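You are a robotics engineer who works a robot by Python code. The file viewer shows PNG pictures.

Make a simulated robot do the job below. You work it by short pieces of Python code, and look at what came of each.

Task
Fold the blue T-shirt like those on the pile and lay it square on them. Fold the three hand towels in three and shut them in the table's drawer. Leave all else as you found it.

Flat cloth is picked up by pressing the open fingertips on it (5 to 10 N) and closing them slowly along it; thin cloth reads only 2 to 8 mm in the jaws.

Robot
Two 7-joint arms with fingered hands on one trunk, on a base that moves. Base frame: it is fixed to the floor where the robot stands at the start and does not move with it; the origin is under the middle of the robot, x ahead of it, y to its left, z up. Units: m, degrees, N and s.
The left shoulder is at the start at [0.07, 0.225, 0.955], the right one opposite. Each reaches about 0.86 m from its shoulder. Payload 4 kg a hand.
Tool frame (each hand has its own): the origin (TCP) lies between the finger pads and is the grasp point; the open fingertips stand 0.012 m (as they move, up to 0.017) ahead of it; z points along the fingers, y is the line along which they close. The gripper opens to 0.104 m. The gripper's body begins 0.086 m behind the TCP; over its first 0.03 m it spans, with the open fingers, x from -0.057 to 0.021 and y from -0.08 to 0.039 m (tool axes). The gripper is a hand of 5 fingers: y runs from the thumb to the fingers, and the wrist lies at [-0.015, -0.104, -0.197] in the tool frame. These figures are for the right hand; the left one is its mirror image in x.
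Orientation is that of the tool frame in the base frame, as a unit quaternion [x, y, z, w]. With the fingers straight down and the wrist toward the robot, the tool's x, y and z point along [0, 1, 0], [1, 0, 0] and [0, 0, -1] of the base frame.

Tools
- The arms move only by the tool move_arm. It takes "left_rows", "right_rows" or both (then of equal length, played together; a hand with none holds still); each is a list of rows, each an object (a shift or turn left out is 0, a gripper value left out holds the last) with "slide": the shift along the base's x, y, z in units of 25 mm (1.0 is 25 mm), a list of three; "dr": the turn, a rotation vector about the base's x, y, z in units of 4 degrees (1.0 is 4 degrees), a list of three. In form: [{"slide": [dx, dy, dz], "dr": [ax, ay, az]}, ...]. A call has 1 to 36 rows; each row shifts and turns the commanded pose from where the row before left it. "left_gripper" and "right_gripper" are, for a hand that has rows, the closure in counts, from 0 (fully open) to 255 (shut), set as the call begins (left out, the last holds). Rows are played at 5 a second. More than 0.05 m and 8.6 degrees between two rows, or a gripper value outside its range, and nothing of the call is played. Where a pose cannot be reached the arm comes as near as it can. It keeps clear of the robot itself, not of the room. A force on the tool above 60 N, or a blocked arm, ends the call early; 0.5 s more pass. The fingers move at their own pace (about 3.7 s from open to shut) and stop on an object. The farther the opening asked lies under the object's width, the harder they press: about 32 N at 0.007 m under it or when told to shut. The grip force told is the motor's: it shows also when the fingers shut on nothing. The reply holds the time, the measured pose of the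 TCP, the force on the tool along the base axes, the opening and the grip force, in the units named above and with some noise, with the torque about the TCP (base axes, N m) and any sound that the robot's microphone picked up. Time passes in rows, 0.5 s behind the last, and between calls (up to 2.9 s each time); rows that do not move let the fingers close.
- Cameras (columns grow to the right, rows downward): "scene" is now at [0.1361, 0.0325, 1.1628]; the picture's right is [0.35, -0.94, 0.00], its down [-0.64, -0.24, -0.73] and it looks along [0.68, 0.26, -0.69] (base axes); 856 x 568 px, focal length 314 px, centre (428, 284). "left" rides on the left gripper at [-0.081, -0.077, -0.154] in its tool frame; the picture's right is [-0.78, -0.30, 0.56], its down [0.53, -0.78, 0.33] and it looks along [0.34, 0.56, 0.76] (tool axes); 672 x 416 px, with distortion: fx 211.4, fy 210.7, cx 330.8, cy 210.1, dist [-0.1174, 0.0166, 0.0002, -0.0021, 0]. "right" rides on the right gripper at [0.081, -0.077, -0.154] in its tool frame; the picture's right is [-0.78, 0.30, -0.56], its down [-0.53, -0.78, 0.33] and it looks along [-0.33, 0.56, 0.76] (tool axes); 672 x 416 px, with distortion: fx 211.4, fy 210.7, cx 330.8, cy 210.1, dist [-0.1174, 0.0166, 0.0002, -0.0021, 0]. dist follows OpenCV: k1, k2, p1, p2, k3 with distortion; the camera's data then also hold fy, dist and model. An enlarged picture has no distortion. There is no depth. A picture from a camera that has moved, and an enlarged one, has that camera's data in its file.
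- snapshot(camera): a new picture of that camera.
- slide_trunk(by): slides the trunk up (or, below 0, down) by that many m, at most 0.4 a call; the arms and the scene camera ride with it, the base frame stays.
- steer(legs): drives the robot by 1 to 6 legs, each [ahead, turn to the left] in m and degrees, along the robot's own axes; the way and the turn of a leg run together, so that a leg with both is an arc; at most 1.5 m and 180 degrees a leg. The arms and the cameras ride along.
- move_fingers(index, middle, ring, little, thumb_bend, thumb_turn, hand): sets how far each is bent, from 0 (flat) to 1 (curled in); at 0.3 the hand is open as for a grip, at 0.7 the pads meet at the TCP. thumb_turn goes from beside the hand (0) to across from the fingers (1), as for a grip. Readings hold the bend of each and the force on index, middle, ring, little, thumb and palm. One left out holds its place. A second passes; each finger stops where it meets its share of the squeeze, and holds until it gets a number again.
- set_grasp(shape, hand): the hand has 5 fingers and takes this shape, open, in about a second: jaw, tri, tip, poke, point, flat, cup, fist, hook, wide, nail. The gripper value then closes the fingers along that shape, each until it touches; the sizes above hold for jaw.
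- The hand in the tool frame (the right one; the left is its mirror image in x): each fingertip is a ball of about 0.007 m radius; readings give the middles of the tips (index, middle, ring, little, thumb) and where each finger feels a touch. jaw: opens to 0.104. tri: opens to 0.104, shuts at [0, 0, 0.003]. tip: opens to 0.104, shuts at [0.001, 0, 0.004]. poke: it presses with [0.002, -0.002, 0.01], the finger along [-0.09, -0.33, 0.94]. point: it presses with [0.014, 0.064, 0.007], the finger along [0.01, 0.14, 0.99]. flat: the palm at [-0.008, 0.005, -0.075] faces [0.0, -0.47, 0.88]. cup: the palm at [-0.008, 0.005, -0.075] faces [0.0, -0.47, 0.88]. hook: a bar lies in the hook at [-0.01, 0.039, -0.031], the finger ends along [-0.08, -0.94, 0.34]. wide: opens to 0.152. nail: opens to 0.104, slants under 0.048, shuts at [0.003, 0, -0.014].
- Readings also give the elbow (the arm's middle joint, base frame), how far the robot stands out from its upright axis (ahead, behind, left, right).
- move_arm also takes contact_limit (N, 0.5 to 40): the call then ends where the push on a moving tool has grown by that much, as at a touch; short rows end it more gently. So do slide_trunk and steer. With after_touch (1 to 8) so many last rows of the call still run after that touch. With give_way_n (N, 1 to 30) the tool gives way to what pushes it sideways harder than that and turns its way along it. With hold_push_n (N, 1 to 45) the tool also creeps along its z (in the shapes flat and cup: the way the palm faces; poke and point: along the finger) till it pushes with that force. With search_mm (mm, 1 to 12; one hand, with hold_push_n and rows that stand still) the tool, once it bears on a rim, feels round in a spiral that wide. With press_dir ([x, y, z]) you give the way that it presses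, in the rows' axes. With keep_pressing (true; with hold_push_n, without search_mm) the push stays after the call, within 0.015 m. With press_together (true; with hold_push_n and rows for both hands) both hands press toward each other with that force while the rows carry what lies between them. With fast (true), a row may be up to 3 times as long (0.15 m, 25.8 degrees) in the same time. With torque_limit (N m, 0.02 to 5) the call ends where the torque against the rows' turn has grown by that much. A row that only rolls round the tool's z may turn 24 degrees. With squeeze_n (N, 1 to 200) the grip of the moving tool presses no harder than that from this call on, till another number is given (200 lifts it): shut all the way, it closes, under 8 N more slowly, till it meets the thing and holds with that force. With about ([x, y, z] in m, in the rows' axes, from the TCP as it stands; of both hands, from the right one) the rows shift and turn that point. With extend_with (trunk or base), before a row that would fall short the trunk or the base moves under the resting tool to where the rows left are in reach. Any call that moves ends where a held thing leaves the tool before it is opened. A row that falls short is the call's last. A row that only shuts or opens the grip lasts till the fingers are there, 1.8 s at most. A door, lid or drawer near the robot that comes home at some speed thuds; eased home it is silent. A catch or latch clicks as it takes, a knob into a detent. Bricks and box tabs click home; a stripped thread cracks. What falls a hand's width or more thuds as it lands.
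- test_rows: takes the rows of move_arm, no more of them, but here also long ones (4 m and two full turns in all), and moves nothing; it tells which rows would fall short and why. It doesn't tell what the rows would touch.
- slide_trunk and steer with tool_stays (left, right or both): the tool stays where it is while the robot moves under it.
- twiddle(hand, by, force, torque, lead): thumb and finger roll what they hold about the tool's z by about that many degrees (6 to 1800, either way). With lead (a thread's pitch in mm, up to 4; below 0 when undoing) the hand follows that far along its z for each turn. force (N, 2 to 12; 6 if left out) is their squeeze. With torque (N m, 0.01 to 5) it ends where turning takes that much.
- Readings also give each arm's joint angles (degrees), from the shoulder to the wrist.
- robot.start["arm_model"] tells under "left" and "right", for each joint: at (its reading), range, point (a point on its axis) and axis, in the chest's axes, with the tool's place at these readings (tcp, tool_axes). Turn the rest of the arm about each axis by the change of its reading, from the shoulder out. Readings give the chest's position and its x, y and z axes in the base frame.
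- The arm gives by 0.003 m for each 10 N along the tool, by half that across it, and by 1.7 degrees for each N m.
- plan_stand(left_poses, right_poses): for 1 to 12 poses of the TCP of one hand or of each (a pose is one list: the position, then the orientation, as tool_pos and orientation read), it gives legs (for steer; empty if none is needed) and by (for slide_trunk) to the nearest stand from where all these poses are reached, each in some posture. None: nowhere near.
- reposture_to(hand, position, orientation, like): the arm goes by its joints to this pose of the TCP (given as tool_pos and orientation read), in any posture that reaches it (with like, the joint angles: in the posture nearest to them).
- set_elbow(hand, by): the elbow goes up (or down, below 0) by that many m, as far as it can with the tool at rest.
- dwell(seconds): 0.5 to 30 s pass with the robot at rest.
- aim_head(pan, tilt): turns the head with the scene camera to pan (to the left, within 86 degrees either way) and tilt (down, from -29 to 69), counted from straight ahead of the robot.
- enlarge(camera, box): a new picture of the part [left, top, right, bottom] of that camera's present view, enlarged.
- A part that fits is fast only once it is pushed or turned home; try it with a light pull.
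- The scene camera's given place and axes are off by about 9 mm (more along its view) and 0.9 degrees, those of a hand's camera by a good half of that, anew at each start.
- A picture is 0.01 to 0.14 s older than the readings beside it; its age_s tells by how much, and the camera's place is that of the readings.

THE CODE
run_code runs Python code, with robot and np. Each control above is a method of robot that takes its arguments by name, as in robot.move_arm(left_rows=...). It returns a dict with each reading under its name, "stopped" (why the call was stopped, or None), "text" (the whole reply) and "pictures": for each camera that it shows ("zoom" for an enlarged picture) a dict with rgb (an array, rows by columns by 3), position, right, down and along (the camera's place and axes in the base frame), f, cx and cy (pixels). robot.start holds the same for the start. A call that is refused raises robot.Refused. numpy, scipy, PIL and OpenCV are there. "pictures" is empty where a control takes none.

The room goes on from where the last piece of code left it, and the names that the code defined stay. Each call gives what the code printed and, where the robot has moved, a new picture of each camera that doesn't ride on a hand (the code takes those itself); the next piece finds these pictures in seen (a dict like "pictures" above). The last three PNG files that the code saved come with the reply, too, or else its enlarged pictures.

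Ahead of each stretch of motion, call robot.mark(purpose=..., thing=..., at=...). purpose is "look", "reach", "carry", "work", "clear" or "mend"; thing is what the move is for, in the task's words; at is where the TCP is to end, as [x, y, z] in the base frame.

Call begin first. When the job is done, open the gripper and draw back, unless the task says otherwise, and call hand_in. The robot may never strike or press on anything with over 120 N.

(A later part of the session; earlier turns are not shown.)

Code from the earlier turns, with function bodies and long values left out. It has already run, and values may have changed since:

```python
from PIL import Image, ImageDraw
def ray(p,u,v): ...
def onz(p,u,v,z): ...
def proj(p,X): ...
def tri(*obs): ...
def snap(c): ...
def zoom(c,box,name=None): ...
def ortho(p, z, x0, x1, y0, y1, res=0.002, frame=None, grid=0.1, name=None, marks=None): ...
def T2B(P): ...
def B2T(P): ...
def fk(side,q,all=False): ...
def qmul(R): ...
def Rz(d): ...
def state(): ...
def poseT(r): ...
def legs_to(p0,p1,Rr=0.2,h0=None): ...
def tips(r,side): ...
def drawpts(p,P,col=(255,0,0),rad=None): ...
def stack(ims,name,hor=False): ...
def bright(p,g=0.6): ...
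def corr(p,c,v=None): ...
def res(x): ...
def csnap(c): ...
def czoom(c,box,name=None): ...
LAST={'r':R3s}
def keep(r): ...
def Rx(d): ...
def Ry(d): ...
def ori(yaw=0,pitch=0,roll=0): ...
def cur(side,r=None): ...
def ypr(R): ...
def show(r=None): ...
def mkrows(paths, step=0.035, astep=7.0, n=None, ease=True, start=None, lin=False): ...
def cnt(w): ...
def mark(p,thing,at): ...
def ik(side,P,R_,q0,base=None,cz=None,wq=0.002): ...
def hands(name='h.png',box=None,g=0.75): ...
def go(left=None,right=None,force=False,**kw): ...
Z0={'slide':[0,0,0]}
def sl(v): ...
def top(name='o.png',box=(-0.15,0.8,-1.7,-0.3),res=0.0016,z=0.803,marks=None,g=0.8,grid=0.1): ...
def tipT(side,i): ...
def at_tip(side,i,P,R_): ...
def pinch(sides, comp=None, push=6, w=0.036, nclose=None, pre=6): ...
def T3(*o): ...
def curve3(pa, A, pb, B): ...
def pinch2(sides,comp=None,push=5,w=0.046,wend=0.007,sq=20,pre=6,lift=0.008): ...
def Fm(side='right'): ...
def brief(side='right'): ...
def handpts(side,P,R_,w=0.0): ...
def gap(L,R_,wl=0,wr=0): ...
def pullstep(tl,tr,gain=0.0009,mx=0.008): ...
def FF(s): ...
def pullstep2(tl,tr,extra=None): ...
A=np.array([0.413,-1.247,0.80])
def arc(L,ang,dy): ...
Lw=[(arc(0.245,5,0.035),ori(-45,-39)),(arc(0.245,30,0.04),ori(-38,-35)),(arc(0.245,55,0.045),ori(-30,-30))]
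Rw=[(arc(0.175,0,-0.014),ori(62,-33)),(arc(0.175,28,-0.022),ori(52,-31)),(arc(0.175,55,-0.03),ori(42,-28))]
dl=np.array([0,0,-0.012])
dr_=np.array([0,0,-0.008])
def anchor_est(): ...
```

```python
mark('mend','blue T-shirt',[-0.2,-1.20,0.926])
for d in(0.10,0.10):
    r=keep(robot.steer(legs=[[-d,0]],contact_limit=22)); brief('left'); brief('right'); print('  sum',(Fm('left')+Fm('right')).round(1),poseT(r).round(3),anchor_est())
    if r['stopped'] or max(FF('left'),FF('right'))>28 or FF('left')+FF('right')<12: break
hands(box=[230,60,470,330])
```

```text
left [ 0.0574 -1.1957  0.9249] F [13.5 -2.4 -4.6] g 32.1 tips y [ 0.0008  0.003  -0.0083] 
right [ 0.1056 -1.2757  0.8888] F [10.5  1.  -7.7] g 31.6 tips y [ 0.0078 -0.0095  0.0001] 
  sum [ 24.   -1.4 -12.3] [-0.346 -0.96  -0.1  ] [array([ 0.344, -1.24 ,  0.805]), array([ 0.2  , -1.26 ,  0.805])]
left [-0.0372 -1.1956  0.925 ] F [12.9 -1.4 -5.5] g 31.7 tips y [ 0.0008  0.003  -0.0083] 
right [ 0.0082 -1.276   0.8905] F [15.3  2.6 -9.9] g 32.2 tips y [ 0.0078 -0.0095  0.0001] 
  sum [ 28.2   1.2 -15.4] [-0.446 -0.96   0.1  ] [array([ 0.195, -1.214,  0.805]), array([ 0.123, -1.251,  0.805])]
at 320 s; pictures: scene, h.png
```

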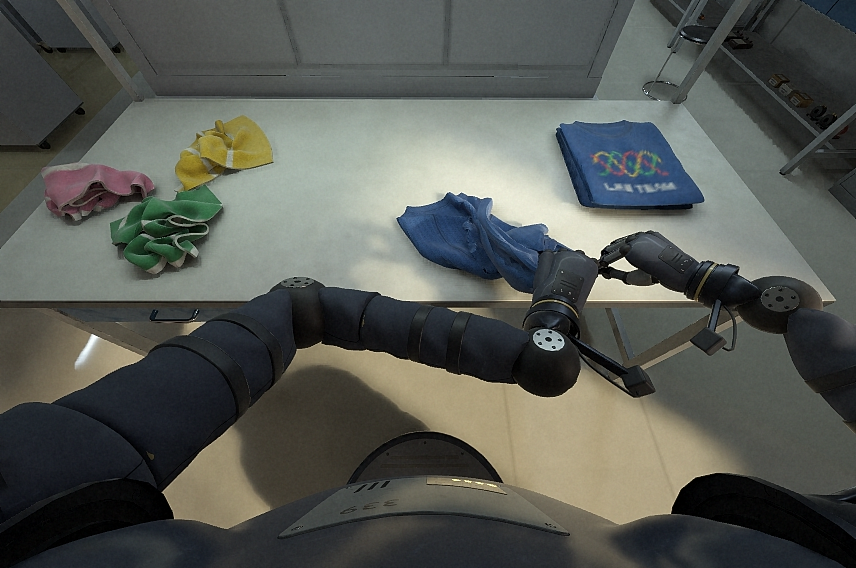

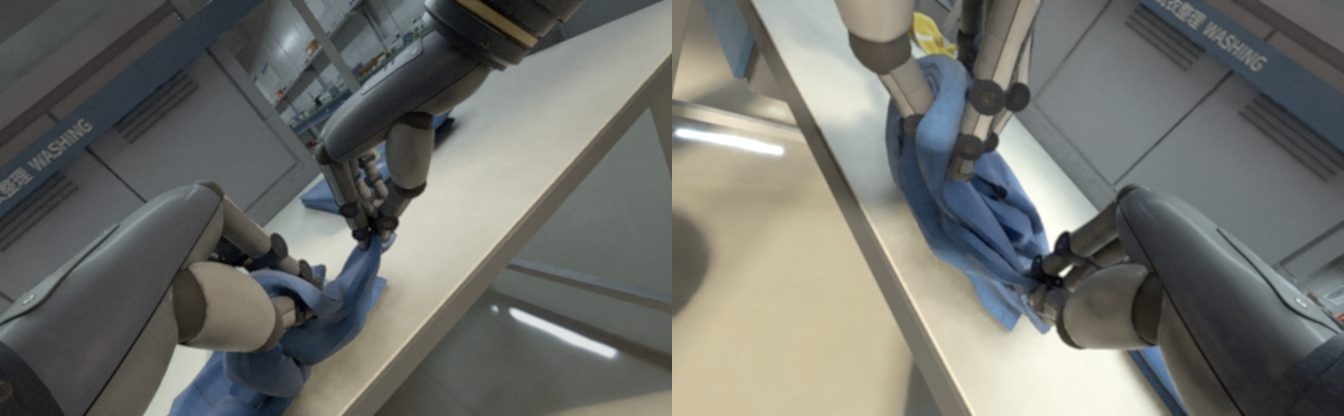

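```python
for d in(0.11,0.05,0.04):
    r=keep(robot.steer(legs=[[-d,0]],contact_limit=30)); brief('left'); brief('right'); print('  sum',(Fm('left')+Fm('right')).round(1),poseT(r).round(3),anchor_est())
    if r['stopped'] or max(FF('left'),FF('right'))>28 or FF('left')+FF('right')<12: break
hands(box=[230,60,470,330])
```

```text
left [-0.142  -1.1949  0.925 ] F [12.4 -2.7 -5.3] g 31.6 tips y [ 0.0008  0.003  -0.0083] 
right [-0.099  -1.2758  0.8916] F [14.9  1.4 -9.6] g 32.4 tips y [ 0.0078 -0.0095  0.0001] 
  sum [ 27.3  -1.3 -14.9] [-0.555 -0.961  0.   ] [array([ 0.088, -1.24 ,  0.805]), array([ 0.018, -1.259,  0.805])]
left [-0.1871 -1.1945  0.9244] F [10.7 -3.5 -2.6] g 32.0 tips y [ 0.0008  0.003  -0.0083] 
right [-0.1456 -1.2757  0.8922] F [13.7  1.1 -8.6] g 31.7 tips y [ 0.0078 -0.0095 -0.0002] 
  sum [ 24.4  -2.4 -11.2] [-0.605 -0.958  0.1  ] [array([ 0.175, -1.31 ,  0.805]), array([-0.027, -1.26 ,  0.805])]
left [-0.2305 -1.1947  0.926 ] F [ 1.9 -0.9  1. ] g 31.9 tips y [ 0.      0.003  -0.0083] 
right [-0.1894 -1.2759  0.8961] F [ 2.  -0.9 -1.8] g 31.7 tips y [ 0.0078 -0.0095 -0.0002] 
  sum [ 3.9 -1.8 -0.8] [-0.646 -0.96   0.4  ] [None, None]
at 327 s; pictures: scene, h.png
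```

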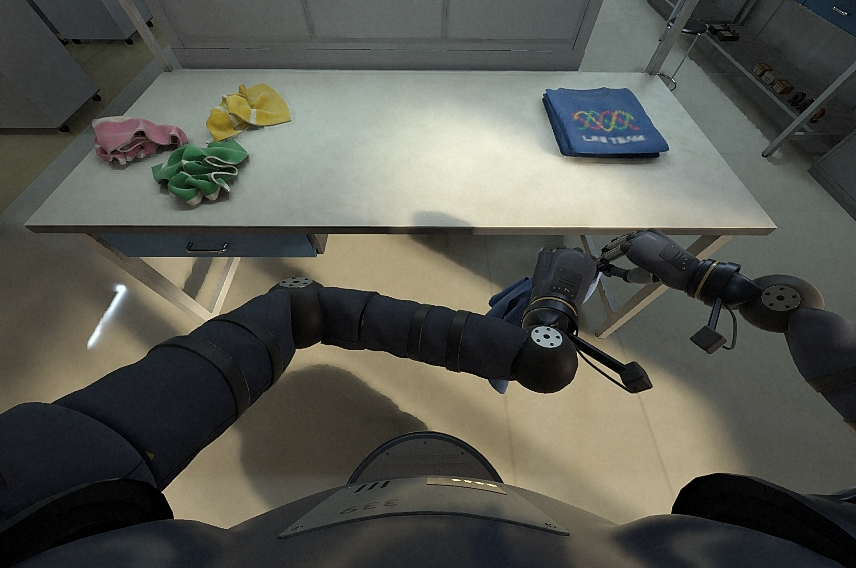

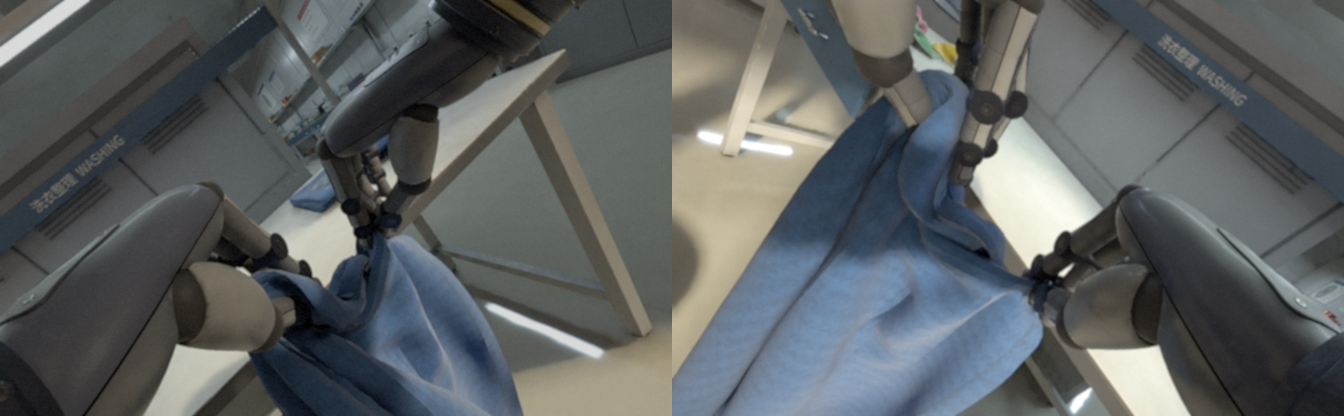

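```python
mark('mend','blue T-shirt',[-0.20,-0.92,1.25])
r=keep(robot.slide_trunk(by=0.24))
r=go(left=[([-0.19,-0.915,1.20],ori(-45,-35))],right=[([-0.18,-1.025,1.19],ori(45,-35))],step=0.025)
b=czoom('scene',[280,130,600,480]); Image.fromarray(bright(b,0.65)['rgb']).save('b.png')
hands(box=[130,20,672,416],g=0.7)
```

```text
t 333.6 stopped: None | base [-0.646 -0.96   0.4  ] chest z 1.4264
  left [-0.1904 -0.9147  1.2017] ypr [-44.6 -35.3  -0.3] F [ 2.  -3.3 -0.7] w 0.0 g 31.3 ff [0.1, 0.0, 0.0, 0.0, 0.0, 0.2] q [63.8, 58.0, -89.6, 134.4, -1.8, -34.0, 73.6] elb [-0.4  -0.47  1.34]
  right [-0.1805 -1.0242  1.1907] ypr [ 44.9 -34.9  -0.2] F [ 3.3 -0.8 -3.1] w 0.0 g 31.5 ff [0.1, 0.0, 0.1, 0.0, 0.0, 0.0] q [8.8, 34.1, -23.8, 132.2, 39.2, -47.3, 1.0] elb [-0.51 -1.36  1.16]
   ["left joints allow a turn about the tool's z of: [230.0, -90.0]", "right joints allow a turn about the tool's z of: [60.0, -290.0]"]
Traceback (most recent call last):
  File "code98", line 6, in <module>
    hands(box=[130,20,672,416],g=0.7)
    ~~~~~^^^^^^^^^^^^^^^^^^^^^^^^^^^^
  File "code14", line 10, in hands
    p=czoom(c,b); ims.append(bright(p,g)['rgb'])
  File "code12", line 3, in czoom
    def czoom(c,box,name=None): return corr(zoom(c,box,name),c)
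                                            ~~~~^^^^^^^^^^^^
  File "code2", line 31, in zoom
    p=robot.enlarge(camera=c,box=[int(b) for b in box])['pictures']['zoom']
      ~~~~~~~~~~~~~^^^^^^^^^^^^^^^^^^^^^^^^^^^^^^^^^^^^
Refused: -11 is not a number from 0 to 672
at 334 s; pictures: scene, b.png
```

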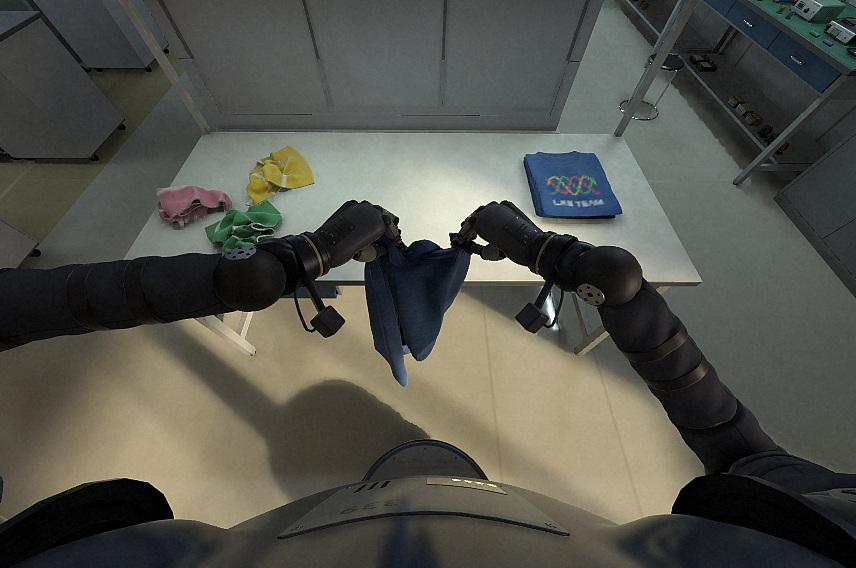

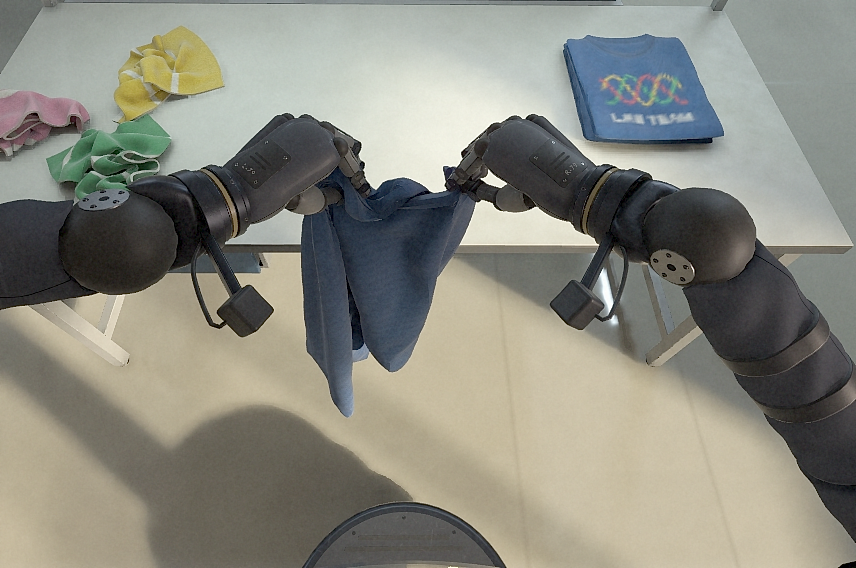

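```python
def both(name='h.png',g=0.7):
    stack([bright(csnap(c),g)['rgb'] for c in('left','right')],name,hor=True)
both()
b=czoom('scene',[350,215,500,315]); Image.fromarray(bright(b,0.5)['rgb']).save('b.png')
b=czoom('scene',[330,225,510,400]); Image.fromarray(bright(b,0.5)['rgb']).save('c.png')
```

```text
at 338 s; pictures: h.png, b.png, c.png
```

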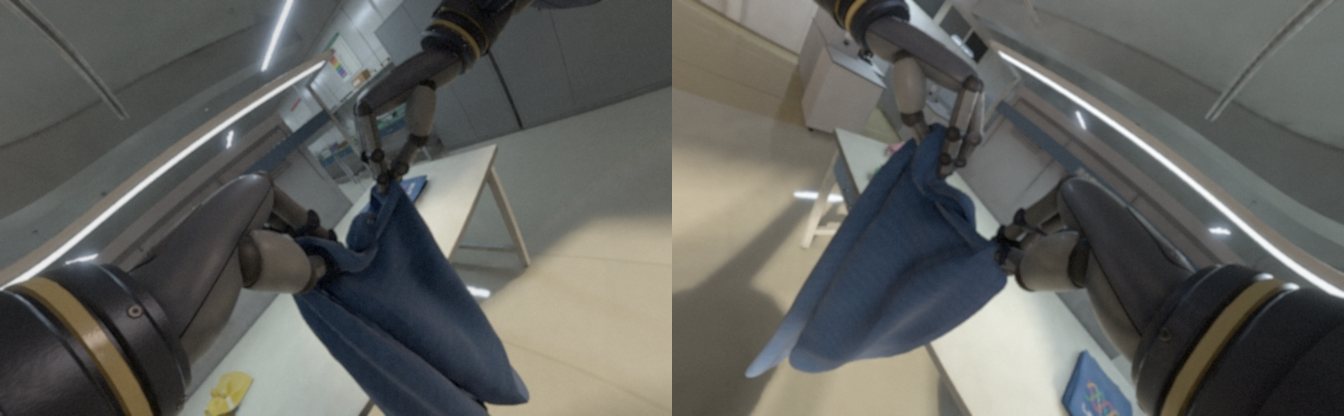

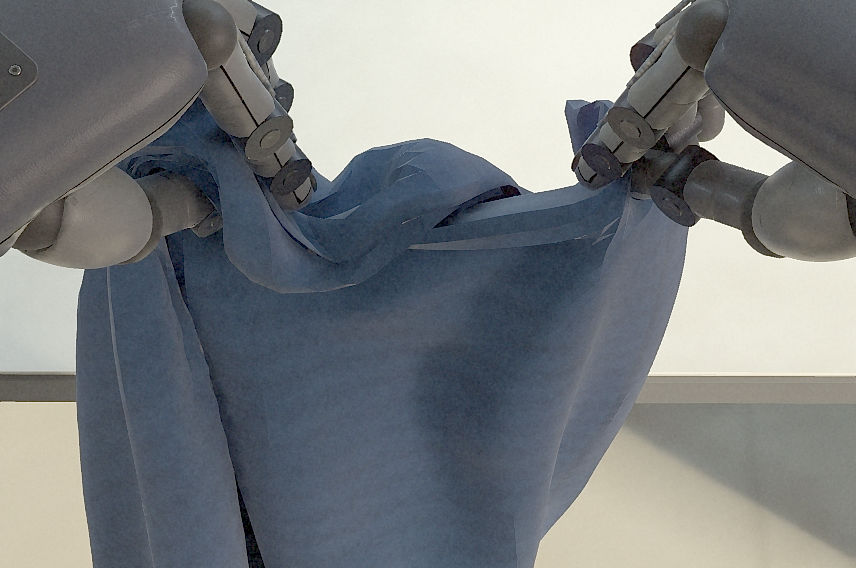

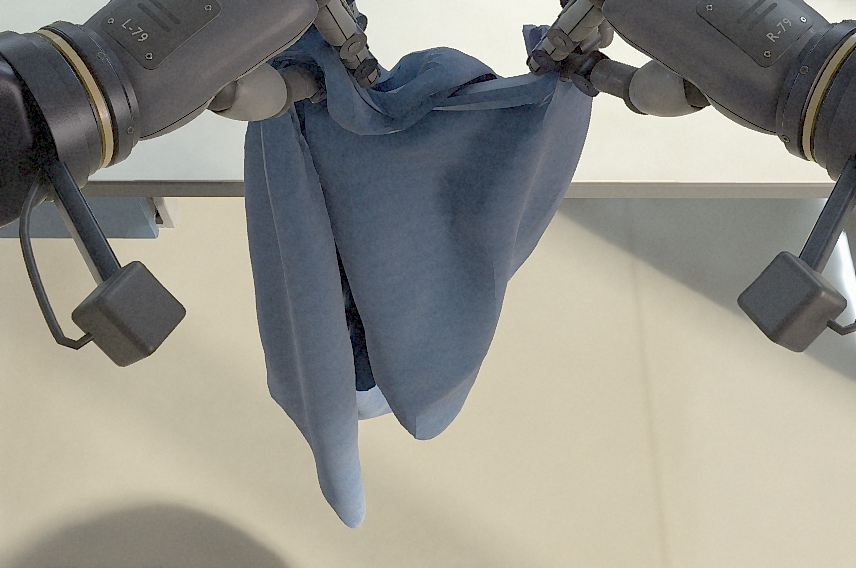

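```python
mark('clear','blue T-shirt',[-0.22,-1.16,1.0])
r=keep(robot.move_arm(right_rows=[Z0]*9,right_gripper=cnt(0.06)))
r=go(right=[([-0.205,-1.07,1.21],ori(48,-38))],step=0.02,quiet=True)
both()
```

```text
at 343 s; pictures: scene, h.png
```

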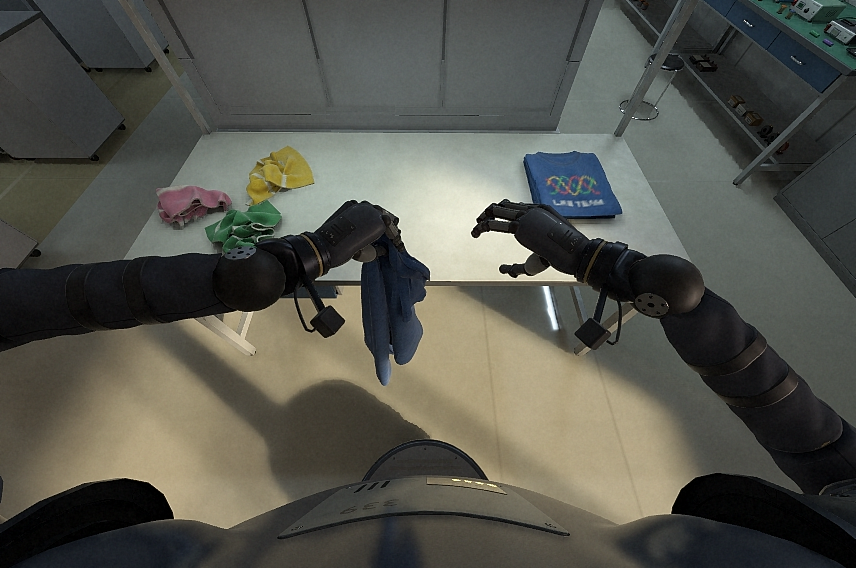

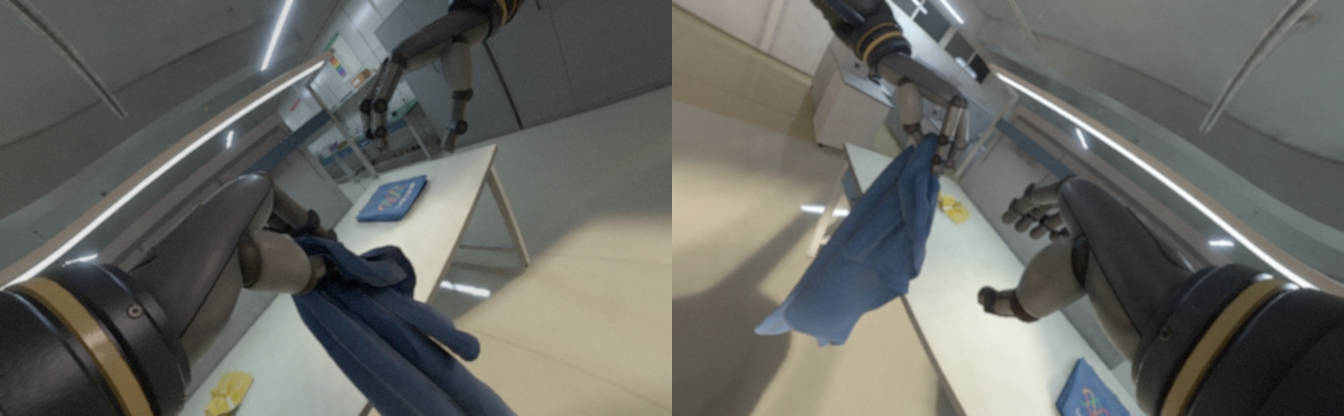

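```python
import time
show()
both()
p=csnap('scene')
from PIL import Image
Image.fromarray(p['rgb']).save('scene.png')
```

```text
t 342.9 stopped: None | base [-0.646 -0.96   0.4  ] chest z 1.4264
  left [-0.1904 -0.9149  1.2013] ypr [-44.6 -35.2  -0.4] F [ 1.9 -1.  -0.9] w 0.0 g 31.9 ff [0.1, 0.0, 0.0, 0.0, 0.0, 0.0] q [63.8, 57.9, -89.7, 134.4, -1.7, -34.1, 73.5] elb [-0.4  -0.47  1.34]
  right [-0.2042 -1.0693  1.2078] ypr [ 48.2 -37.8  -0.1] F [ 4.7 -1.1 -2.8] w 0.0594 g 0.0 ff [0.0, 0.0, 0.0, 0.0, 0.0, 0.1] q [2.1, 48.6, -16.6, 135.3, 55.5, -35.3, -4.6] elb [-0.55 -1.43  1.2 ]
   ["right joints allow a turn about the tool's z of: [30.0, -260.0]"]
at 346 s; pictures: h.png, scene.png
```

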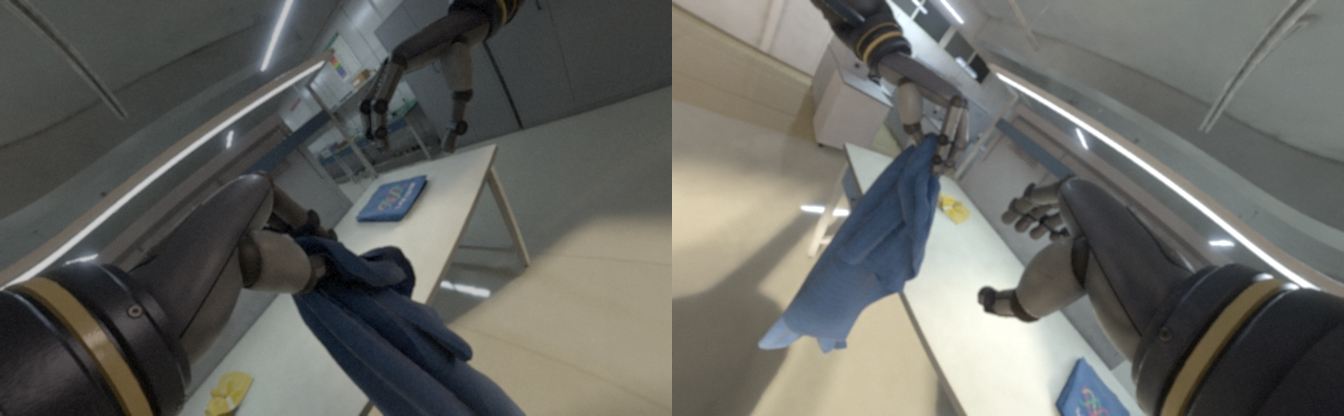

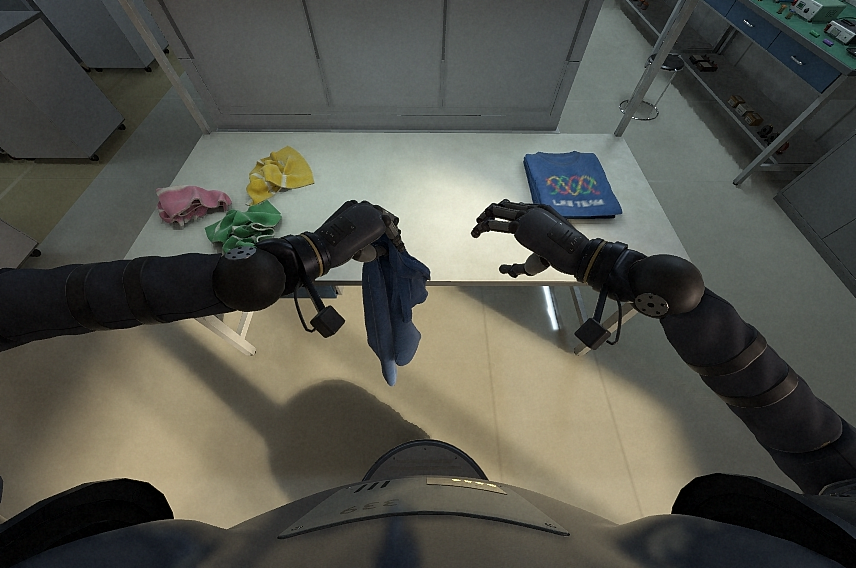

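```python
zs=czoom('scene',[335,225,455,395],'zs.png')
zr=czoom('right',[70,120,290,370],'zr.png')
print(zs['rgb'].shape, zr['rgb'].shape)
Image.fromarray(np.asarray(bright(zs,0.55)) if not isinstance(bright(zs,0.55),dict) else bright(zs,0.55)['rgb']).save('zs.png')
Image.fromarray(np.asarray(bright(zr,0.8)) if not isinstance(bright(zr,0.8),dict) else bright(zr,0.8)['rgb']).save('zr.png')
```

```text
(568, 856, 3) (416, 672, 3)
at 346 s; pictures: zs.png, zr.png
```

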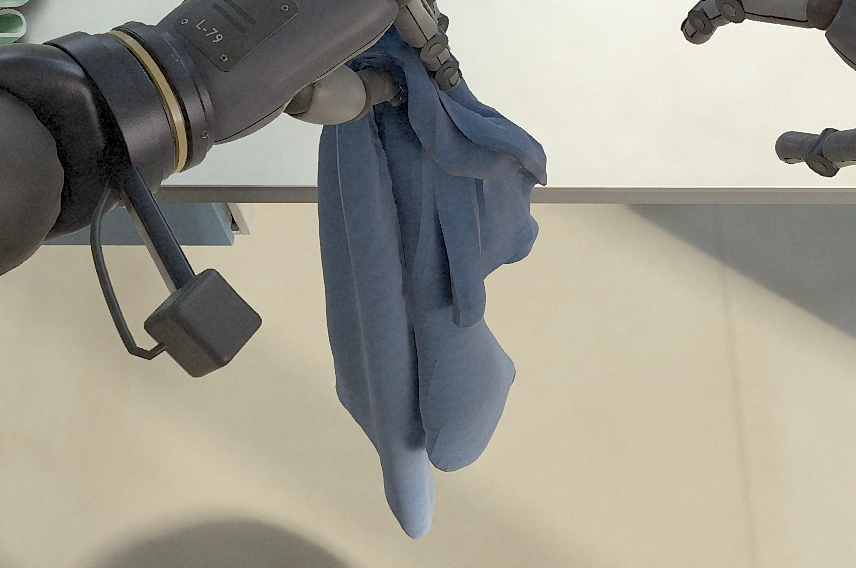

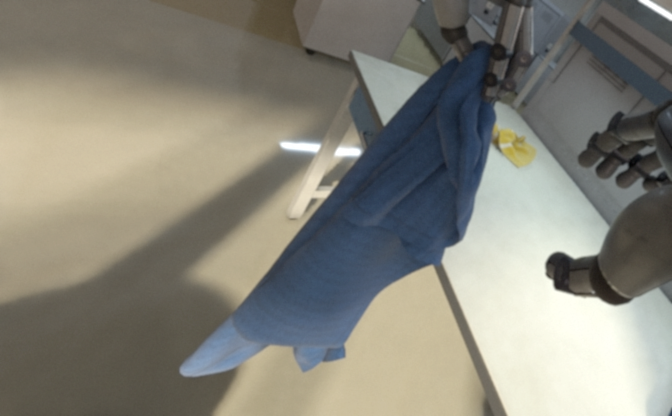

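```python
for nm,a,b in [('c1?',(545,183),(456,243)),('lobe',(528,255),(428,266)),('strip',(465,325),(350,218)),('r corner',(515,372),(345,340)),('round',(442,470),(234,322)),('lowest',(418,538),(182,372))]:
    print(nm, T3((zs,*a),(zr,*b)))
zl=czoom('left',[270,200,560,416],'zl.png')
Image.fromarray(np.asarray(bright(zl,0.5)) if not isinstance(bright(zl,0.5),dict) else bright(zl,0.5)['rgb']).save('zl.png')
z2=czoom('right',[170,125,290,310],'z2.png')
b=bright(z2,0.65); Image.fromarray(np.asarray(b) if not isinstance(b,dict) else b['rgb']).save('z2.png')
z3=czoom('scene',[355,235,440,330],'z3.png')
b=bright(z3,0.5); Image.fromarray(np.asarray(b) if not isinstance(b,dict) else b['rgb']).save('z3.png')
```

```text
c1? (array([-0.1533, -0.9709,  1.0337]), [0.0037, 0.0037])
lobe (array([-0.1677, -0.9621,  0.9814]), [0.0054, 0.0054])
strip (array([-0.248 , -0.9231,  1.0309]), [0.0002, 0.0002])
r corner (array([-0.1913, -0.9503,  0.8262]), [0.0029, 0.0029])
round (array([-0.2798, -0.8977,  0.8442]), [0.0012, 0.0012])
lowest (array([-0.2919, -0.8674,  0.698 ]), [0.0003, 0.0003])
at 346 s; pictures: zl.png, z2.png, z3.png
```

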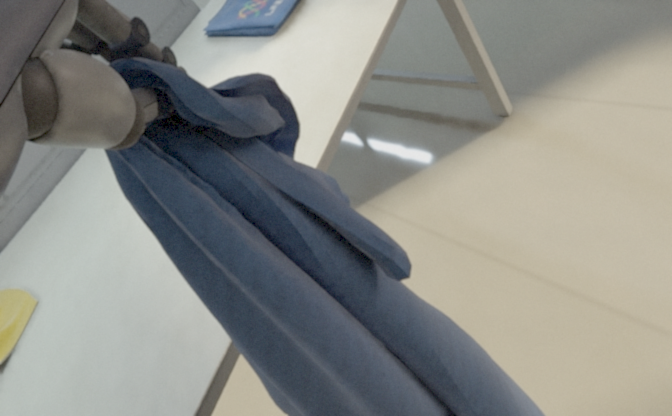

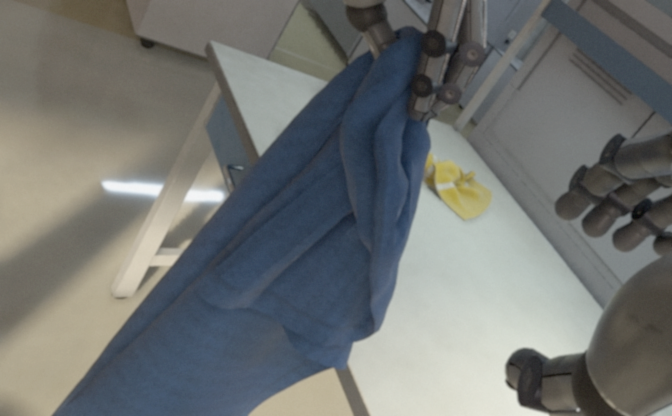

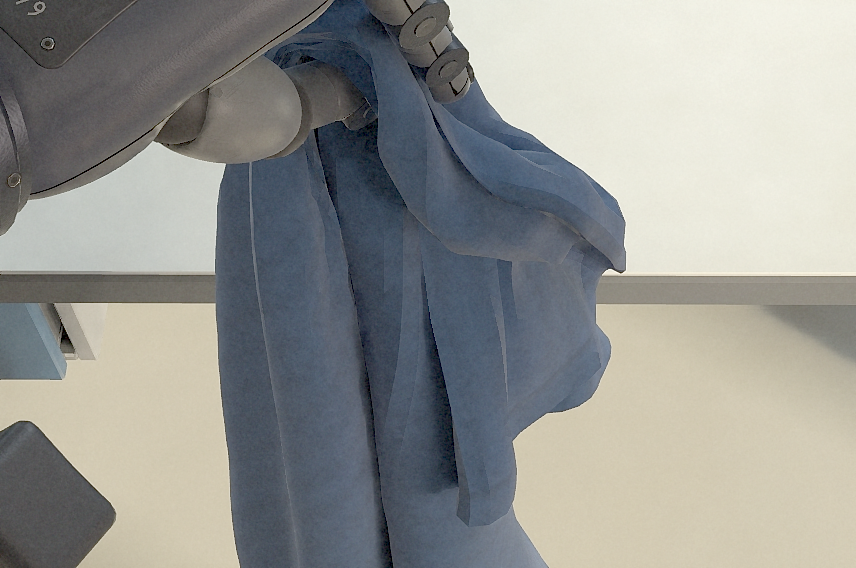

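```python
import cv2
def arr(b): return np.ascontiguousarray(np.asarray(b['rgb'] if isinstance(b,dict) else b)).copy()
def over(p,PT,g=0.7,lab=None,col=(255,0,0)):
    im=arr(bright(p,g))
    for i,q in enumerate(PT):
        uv=proj(p,T2B(np.array(q,float)))
        u,v=int(round(float(np.ravel(uv)[0]))),int(round(float(np.ravel(uv)[1])))
        if abs(u)<5000 and abs(v)<5000:
            cv2.circle(im,(u,v),2,col,-1)
            if lab is not None: cv2.putText(im,str(lab[i]),(u+4,v+4),cv2.FONT_HERSHEY_SIMPLEX,0.38,col,1)
    return im
zz=np.arange(1.2,0.35,-0.1)
PT=[(-0.19,-0.915,z) for z in zz]
a=over(zs,PT,0.55,['%.1f'%z for z in zz]); b=over(zr,PT,0.8,['%.1f'%z for z in zz])
Image.fromarray(a).save('zs.png'); Image.fromarray(b).save('zr.png')
print(B2T(np.array(zs['position'])),B2T(np.array(zr['position'])),B2T(np.array(zl['position'])))
print(T3((zs,465,325),(zl,405,277)),T3((zr,350,218),(zl,405,277)))
```

```text
[-0.51394857 -0.96142639  1.60539159] [-0.37163421 -1.12995193  1.28249527] [-0.35190443 -0.86754001  1.28060902]
(array([-0.2457, -0.9224,  1.0228]), [0.0011, 0.0011]) (array([-0.2478, -0.9212,  1.0282]), [0.0012, 0.0012])
at 346 s; pictures: zs.png, zr.png
```

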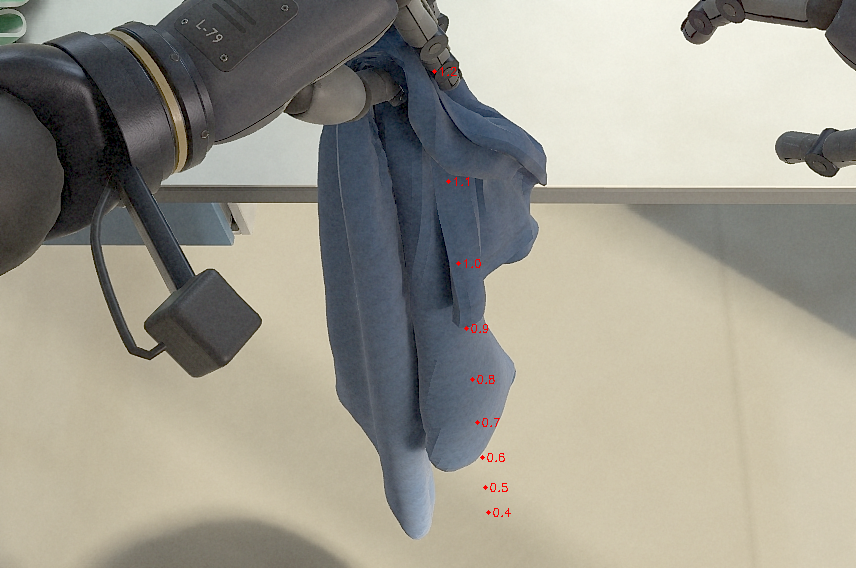

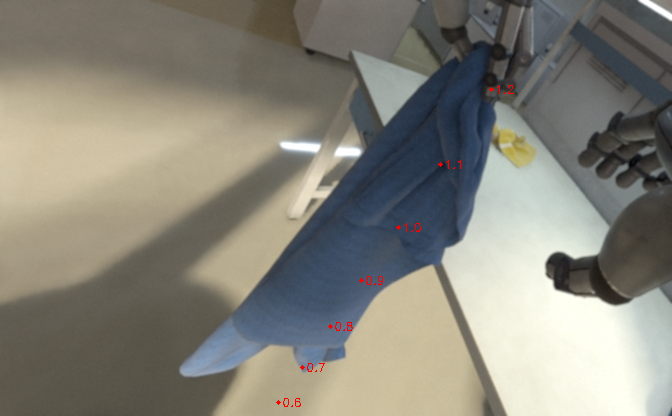

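```python
print(T3((zs,337,395),(zr,305,370)),T3((zs,337,395),(zr,345,357)))
z2=czoom('right',[75,255,215,365],'z2.png')
Image.fromarray(cv2.resize(arr(bright(z2,0.9)),None,fx=1.5,fy=1.5,interpolation=cv2.INTER_CUBIC)).save('z2.png')
z3=czoom('scene',[355,300,440,392],'z3.png')
Image.fromarray(arr(bright(z3,0.6))).save('z3.png')
```

```text
(array([ 0.0389, -0.6832,  0.0851]), [0.0338, 0.0338]) (array([ 0.1896, -0.6175, -0.1784]), [0.0143, 0.0143])
at 346 s; pictures: z2.png, z3.png
```

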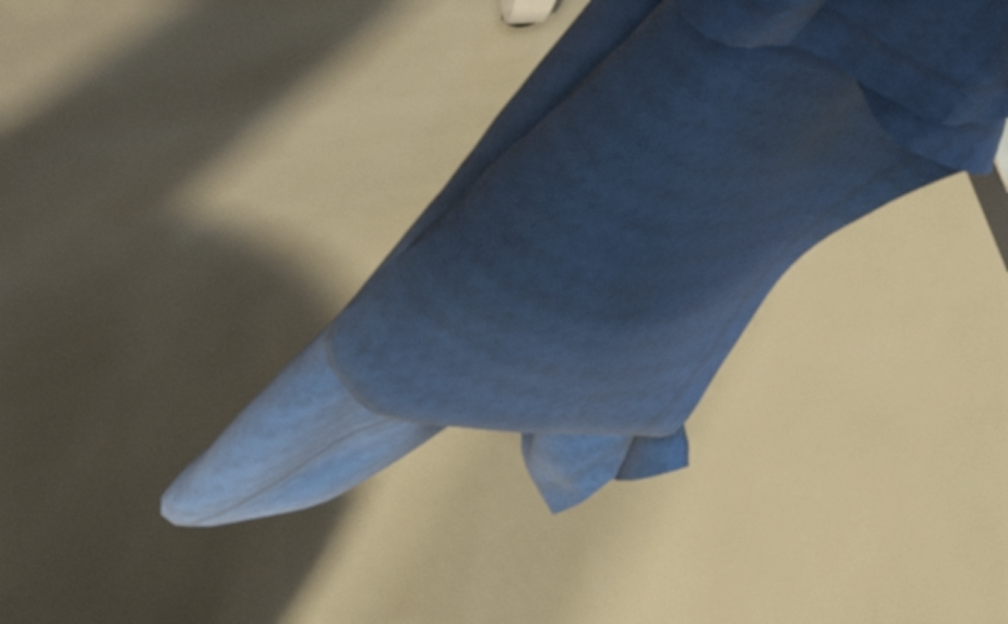

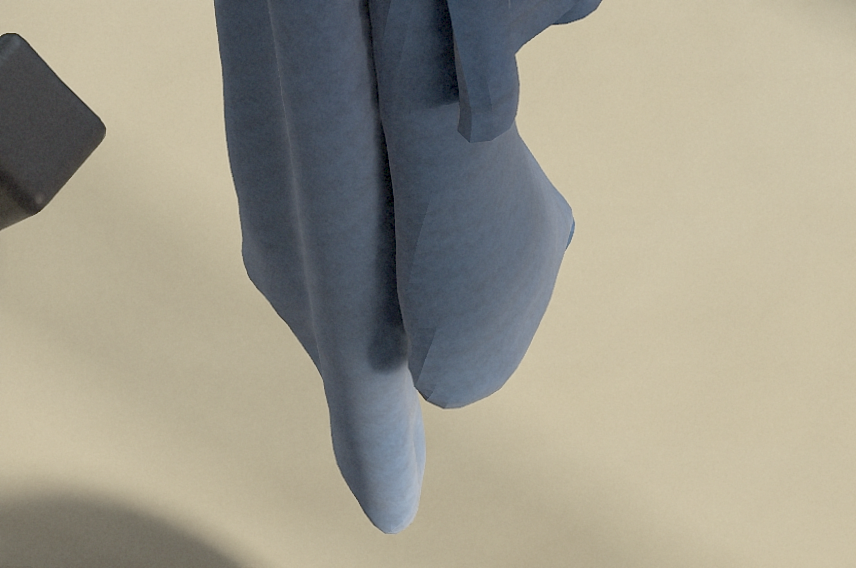

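```python
print(T3((z3,573,240),(z2,688/1.5,465/1.5)),T3((z3,573,240),(z2,555/1.5,513/1.5)))
print('r corner',T3((z3,572,212),(z2,680/1.5,432/1.5)))
print('round',T3((z3,440,405),(z2,335/1.5,350/1.5)),T3((z3,440,405),(z2,380/1.5,413/1.5)))
print('low',T3((z3,390,532),(z2,165/1.5,510/1.5)))
# ray of left outline corner
for z in (0.9,0.85,0.8,0.75,0.7,0.65):
    q=onz(z3,245,265,z); print(z,np.round(B2T(np.array(q)),3), np.round(proj(zr,q)))
r=LAST['r']; print([np.round(B2T(np.array(t)),3) for t in tips(r,'left')])
print(r['text'][:1500])
```

```text
(array([-0.1724, -0.9494,  0.7659]), [0.0047, 0.0047]) (array([-0.2063, -0.9534,  0.8004]), [0.0144, 0.0144])
r corner (array([-0.1827, -0.9496,  0.808 ]), [0.0015, 0.0015])
round (array([-0.2804, -0.8986,  0.8476]), [0.001, 0.001]) (array([-0.2578, -0.8926,  0.78  ]), [0.0007, 0.0007])
low (array([-0.2922, -0.8656,  0.6969]), [0.0005, 0.0005])
0.9 [-0.241 -0.826  0.9  ] [296. 228.]
0.85 [-0.222 -0.816  0.85 ] [301. 245.]
0.8 [-0.202 -0.806  0.8  ] [305. 260.]
0.75 [-0.183 -0.797  0.75 ] [309. 272.]
0.7 [-0.164 -0.787  0.7  ] [312. 283.]
0.65 [-0.144 -0.778  0.65 ] [315. 292.]
[array([-0.194, -0.921,  1.198]), array([-0.178, -0.911,  1.199]), array([-0.17 , -0.895,  1.202]), array([-0.164, -0.881,  1.212]), array([-0.188, -0.908,  1.195])]
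time_s: 342.9
left_tool_pos: [0.6447, -0.5404, 1.2013]
left_orientation: [0.806, 0.509, 0.159, 0.257]
left_contact_force: [2.1, -0.3, -0.9]
left_ft_torque: [0.06, 0.17, -0.27]
left_width: 0.0
left_grip_force: 31.9
left_shape: jaw
left_bend: [0.71, 0.7, 0.72, 0.72, 0.7, 1.0]
left_finger forces: [0.1, 0.0, 0.0, 0.0, 0.0, 0.0]
left_fingertips: [[-0.007, 0.0, 0.0036], [0.0113, 0.003, 0.0054], [0.028, 0.0009, -0.0002], [0.0423, 0.0021, -0.0118], [0.0065, -0.0069, 0.0033]]
left_joint angles: [63.8, 57.9, -89.7, 134.4, -1.7, -34.1, 73.5]
left_elbow: [0.295, -0.188, 1.342]
right_tool_pos: [0.6827, -0.6907, 1.2078]
right_orientation: [0.185, 0.928, 0.318, 0.064]
right_contact_force: [4.8, 0.5, -2.8]
right_ft_torque: [0.25, 0.21, 0.88]
right_width: 0.0594
right_grip_force: 0.0
right_shape: jaw
right_bend: [0.47, 0.47, 0.47, 0.47, 0.48, 0.99]
right_finger forces: [0.0, 0.0, 0.0, 0.0, 0.0, 0.1]
right_fingertips: [[0.0052, 0.0374, 0.0041], [-0.0112, 0.0367, 0.0042], [-0.0278, 0.038, -0.0004], [-0.0431, 0.039, -0.0117], [0.0004, -0.0375, 0.0034]]
right_joint angles: [2.1, 48.6, -16.6, 135.3, 55.5, -35.3, -4.6]
right_elbow: [0.477, -1.145, 1.205]
right joints allow a turn about the tool's z of: [30.0, -260.0]
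trunk travel left (down, up): [-0.922, 0.018]
robot x, y, heading: [0.2299, -0.7339, 19.7]
stands out: [0.5, 0.27, 0.56, 0.55]
chest position: [0.2301, -0.7347, 1.4264]
chest axes: [[0.9432, 0.3322, -0.0003], [-0.3322, 0.9432, -0.0001], [0.0003, 0.0002, 1.0]]
head pan, tilt: [0.0, 57.9
at 346 s; pictures: none, as the robot has not moved
```

```python
def zat(c,PT_,half,g=0.6,name=None):
    p=csnap(c); u,v=np.ravel(proj(p,T2B(np.array(PT_,float))))[:2]
    H,W=p['rgb'].shape[:2]
    box=[max(0,u-half*1.5),max(0,v-half),min(W-11,u+half*1.5),min(H-1,v+half)]
    z=czoom(c,[int(round(x)) for x in box],name or 'tmp.png')
    im=arr(bright(z,g))
    if name: Image.fromarray(im).save(name)
    return z
A=zat('scene',(-0.175,-0.955,1.06),36,0.5,'za.png')
B=zat('right',(-0.175,-0.955,1.06),45,0.55,'zb.png')
C=zat('left',(-0.175,-0.955,1.06),50,0.45,'zc.png')
```

```text
at 346 s; pictures: za.png, zb.png, zc.png
```

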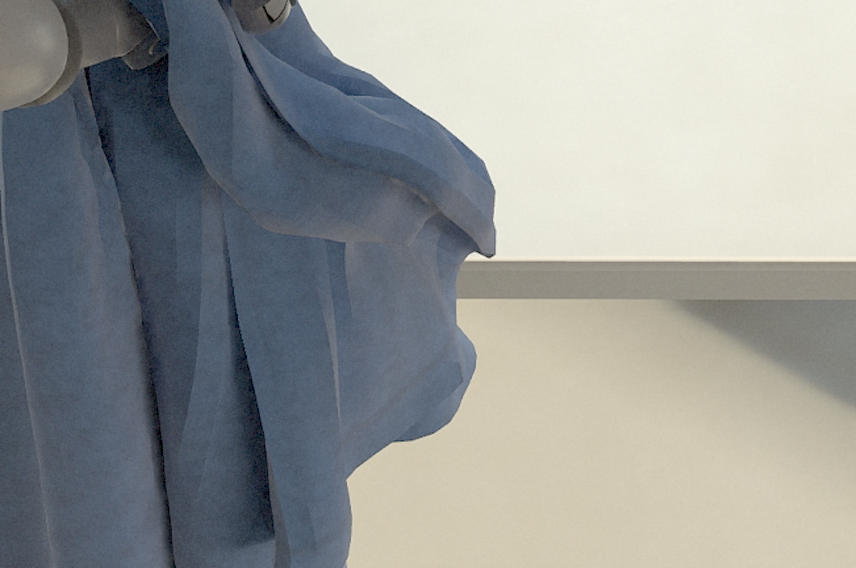

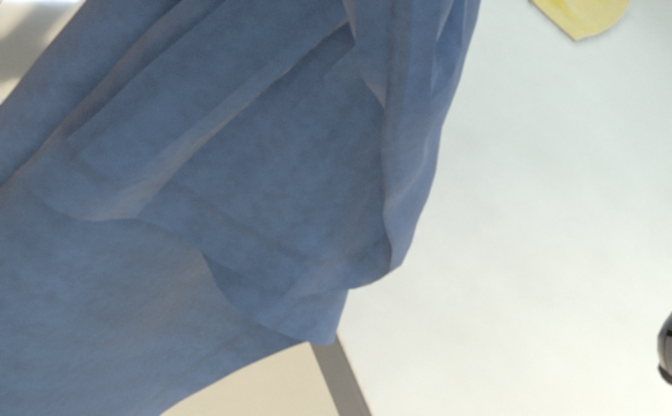

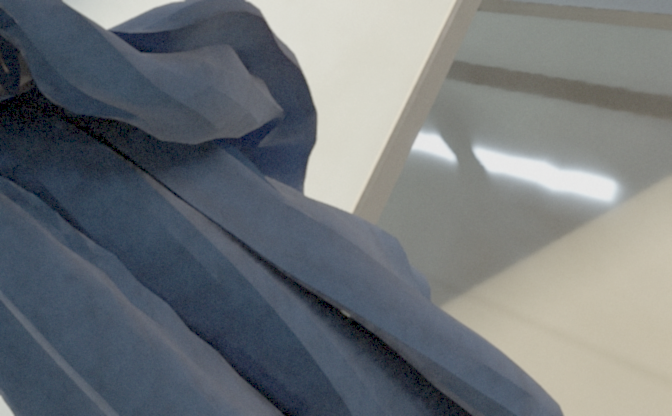

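```python
print('C1',T3((A,412,245),(C,283,118)),T3((A,412,245),(B,383,105)),T3((B,383,105),(C,283,118)))
print('C1b',T3((A,435,215),(C,283,118)),T3((A,345,241),(C,240,137)))
print('seam mid',T3((A,270,230),(C,165,141)),T3((A,170,100),(C,32,75)))
print('hem up',T3((A,400,182),(C,235,48)))
print('fold tip',T3((A,490,256),(C,316,125)),T3((A,490,256),(B,398,265)),T3((A,495,195),(C,285,50)),T3((A,490,256),(C,304,188)))
A2=zat('scene',(-0.185,-0.955,1.115),22,0.45,'za.png')
B2=zat('right',(-0.185,-0.955,1.115),34,0.45,'zb.png')
C2=zat('left',(-0.185,-0.955,1.115),34,0.4,'zc.png')
```

```text
C1 (array([-0.197 , -0.9519,  1.1102]), [0.0005, 0.0005]) (array([-0.1888, -0.9519,  1.1006]), [0.0013, 0.0013]) (array([-0.1913, -0.9553,  1.104 ]), [0.0005, 0.0005])
C1b (array([-0.1824, -0.9581,  1.0972]), [0.0028, 0.0028]) (array([-0.2034, -0.9358,  1.1253]), [0.0014, 0.0014])
seam mid (array([-0.2157, -0.9182,  1.154 ]), [0.0052, 0.0052]) (array([-0.2169, -0.9029,  1.1986]), [0.0015, 0.0015])
hem up (array([-0.204 , -0.9501,  1.1465]), [0.001, 0.001])
fold tip (array([-0.1768, -0.9711,  1.0732]), [0.0007, 0.0007]) (array([-0.1538, -0.9715,  1.0383]), [0.0, 0.0]) (array([-0.1875, -0.9722,  1.1151]), [0.002, 0.002]) (array([-0.1374, -0.9717,  1.0134]), [0.0006, 0.0006])
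at 346 s; pictures: za.png, zb.png, zc.png
```

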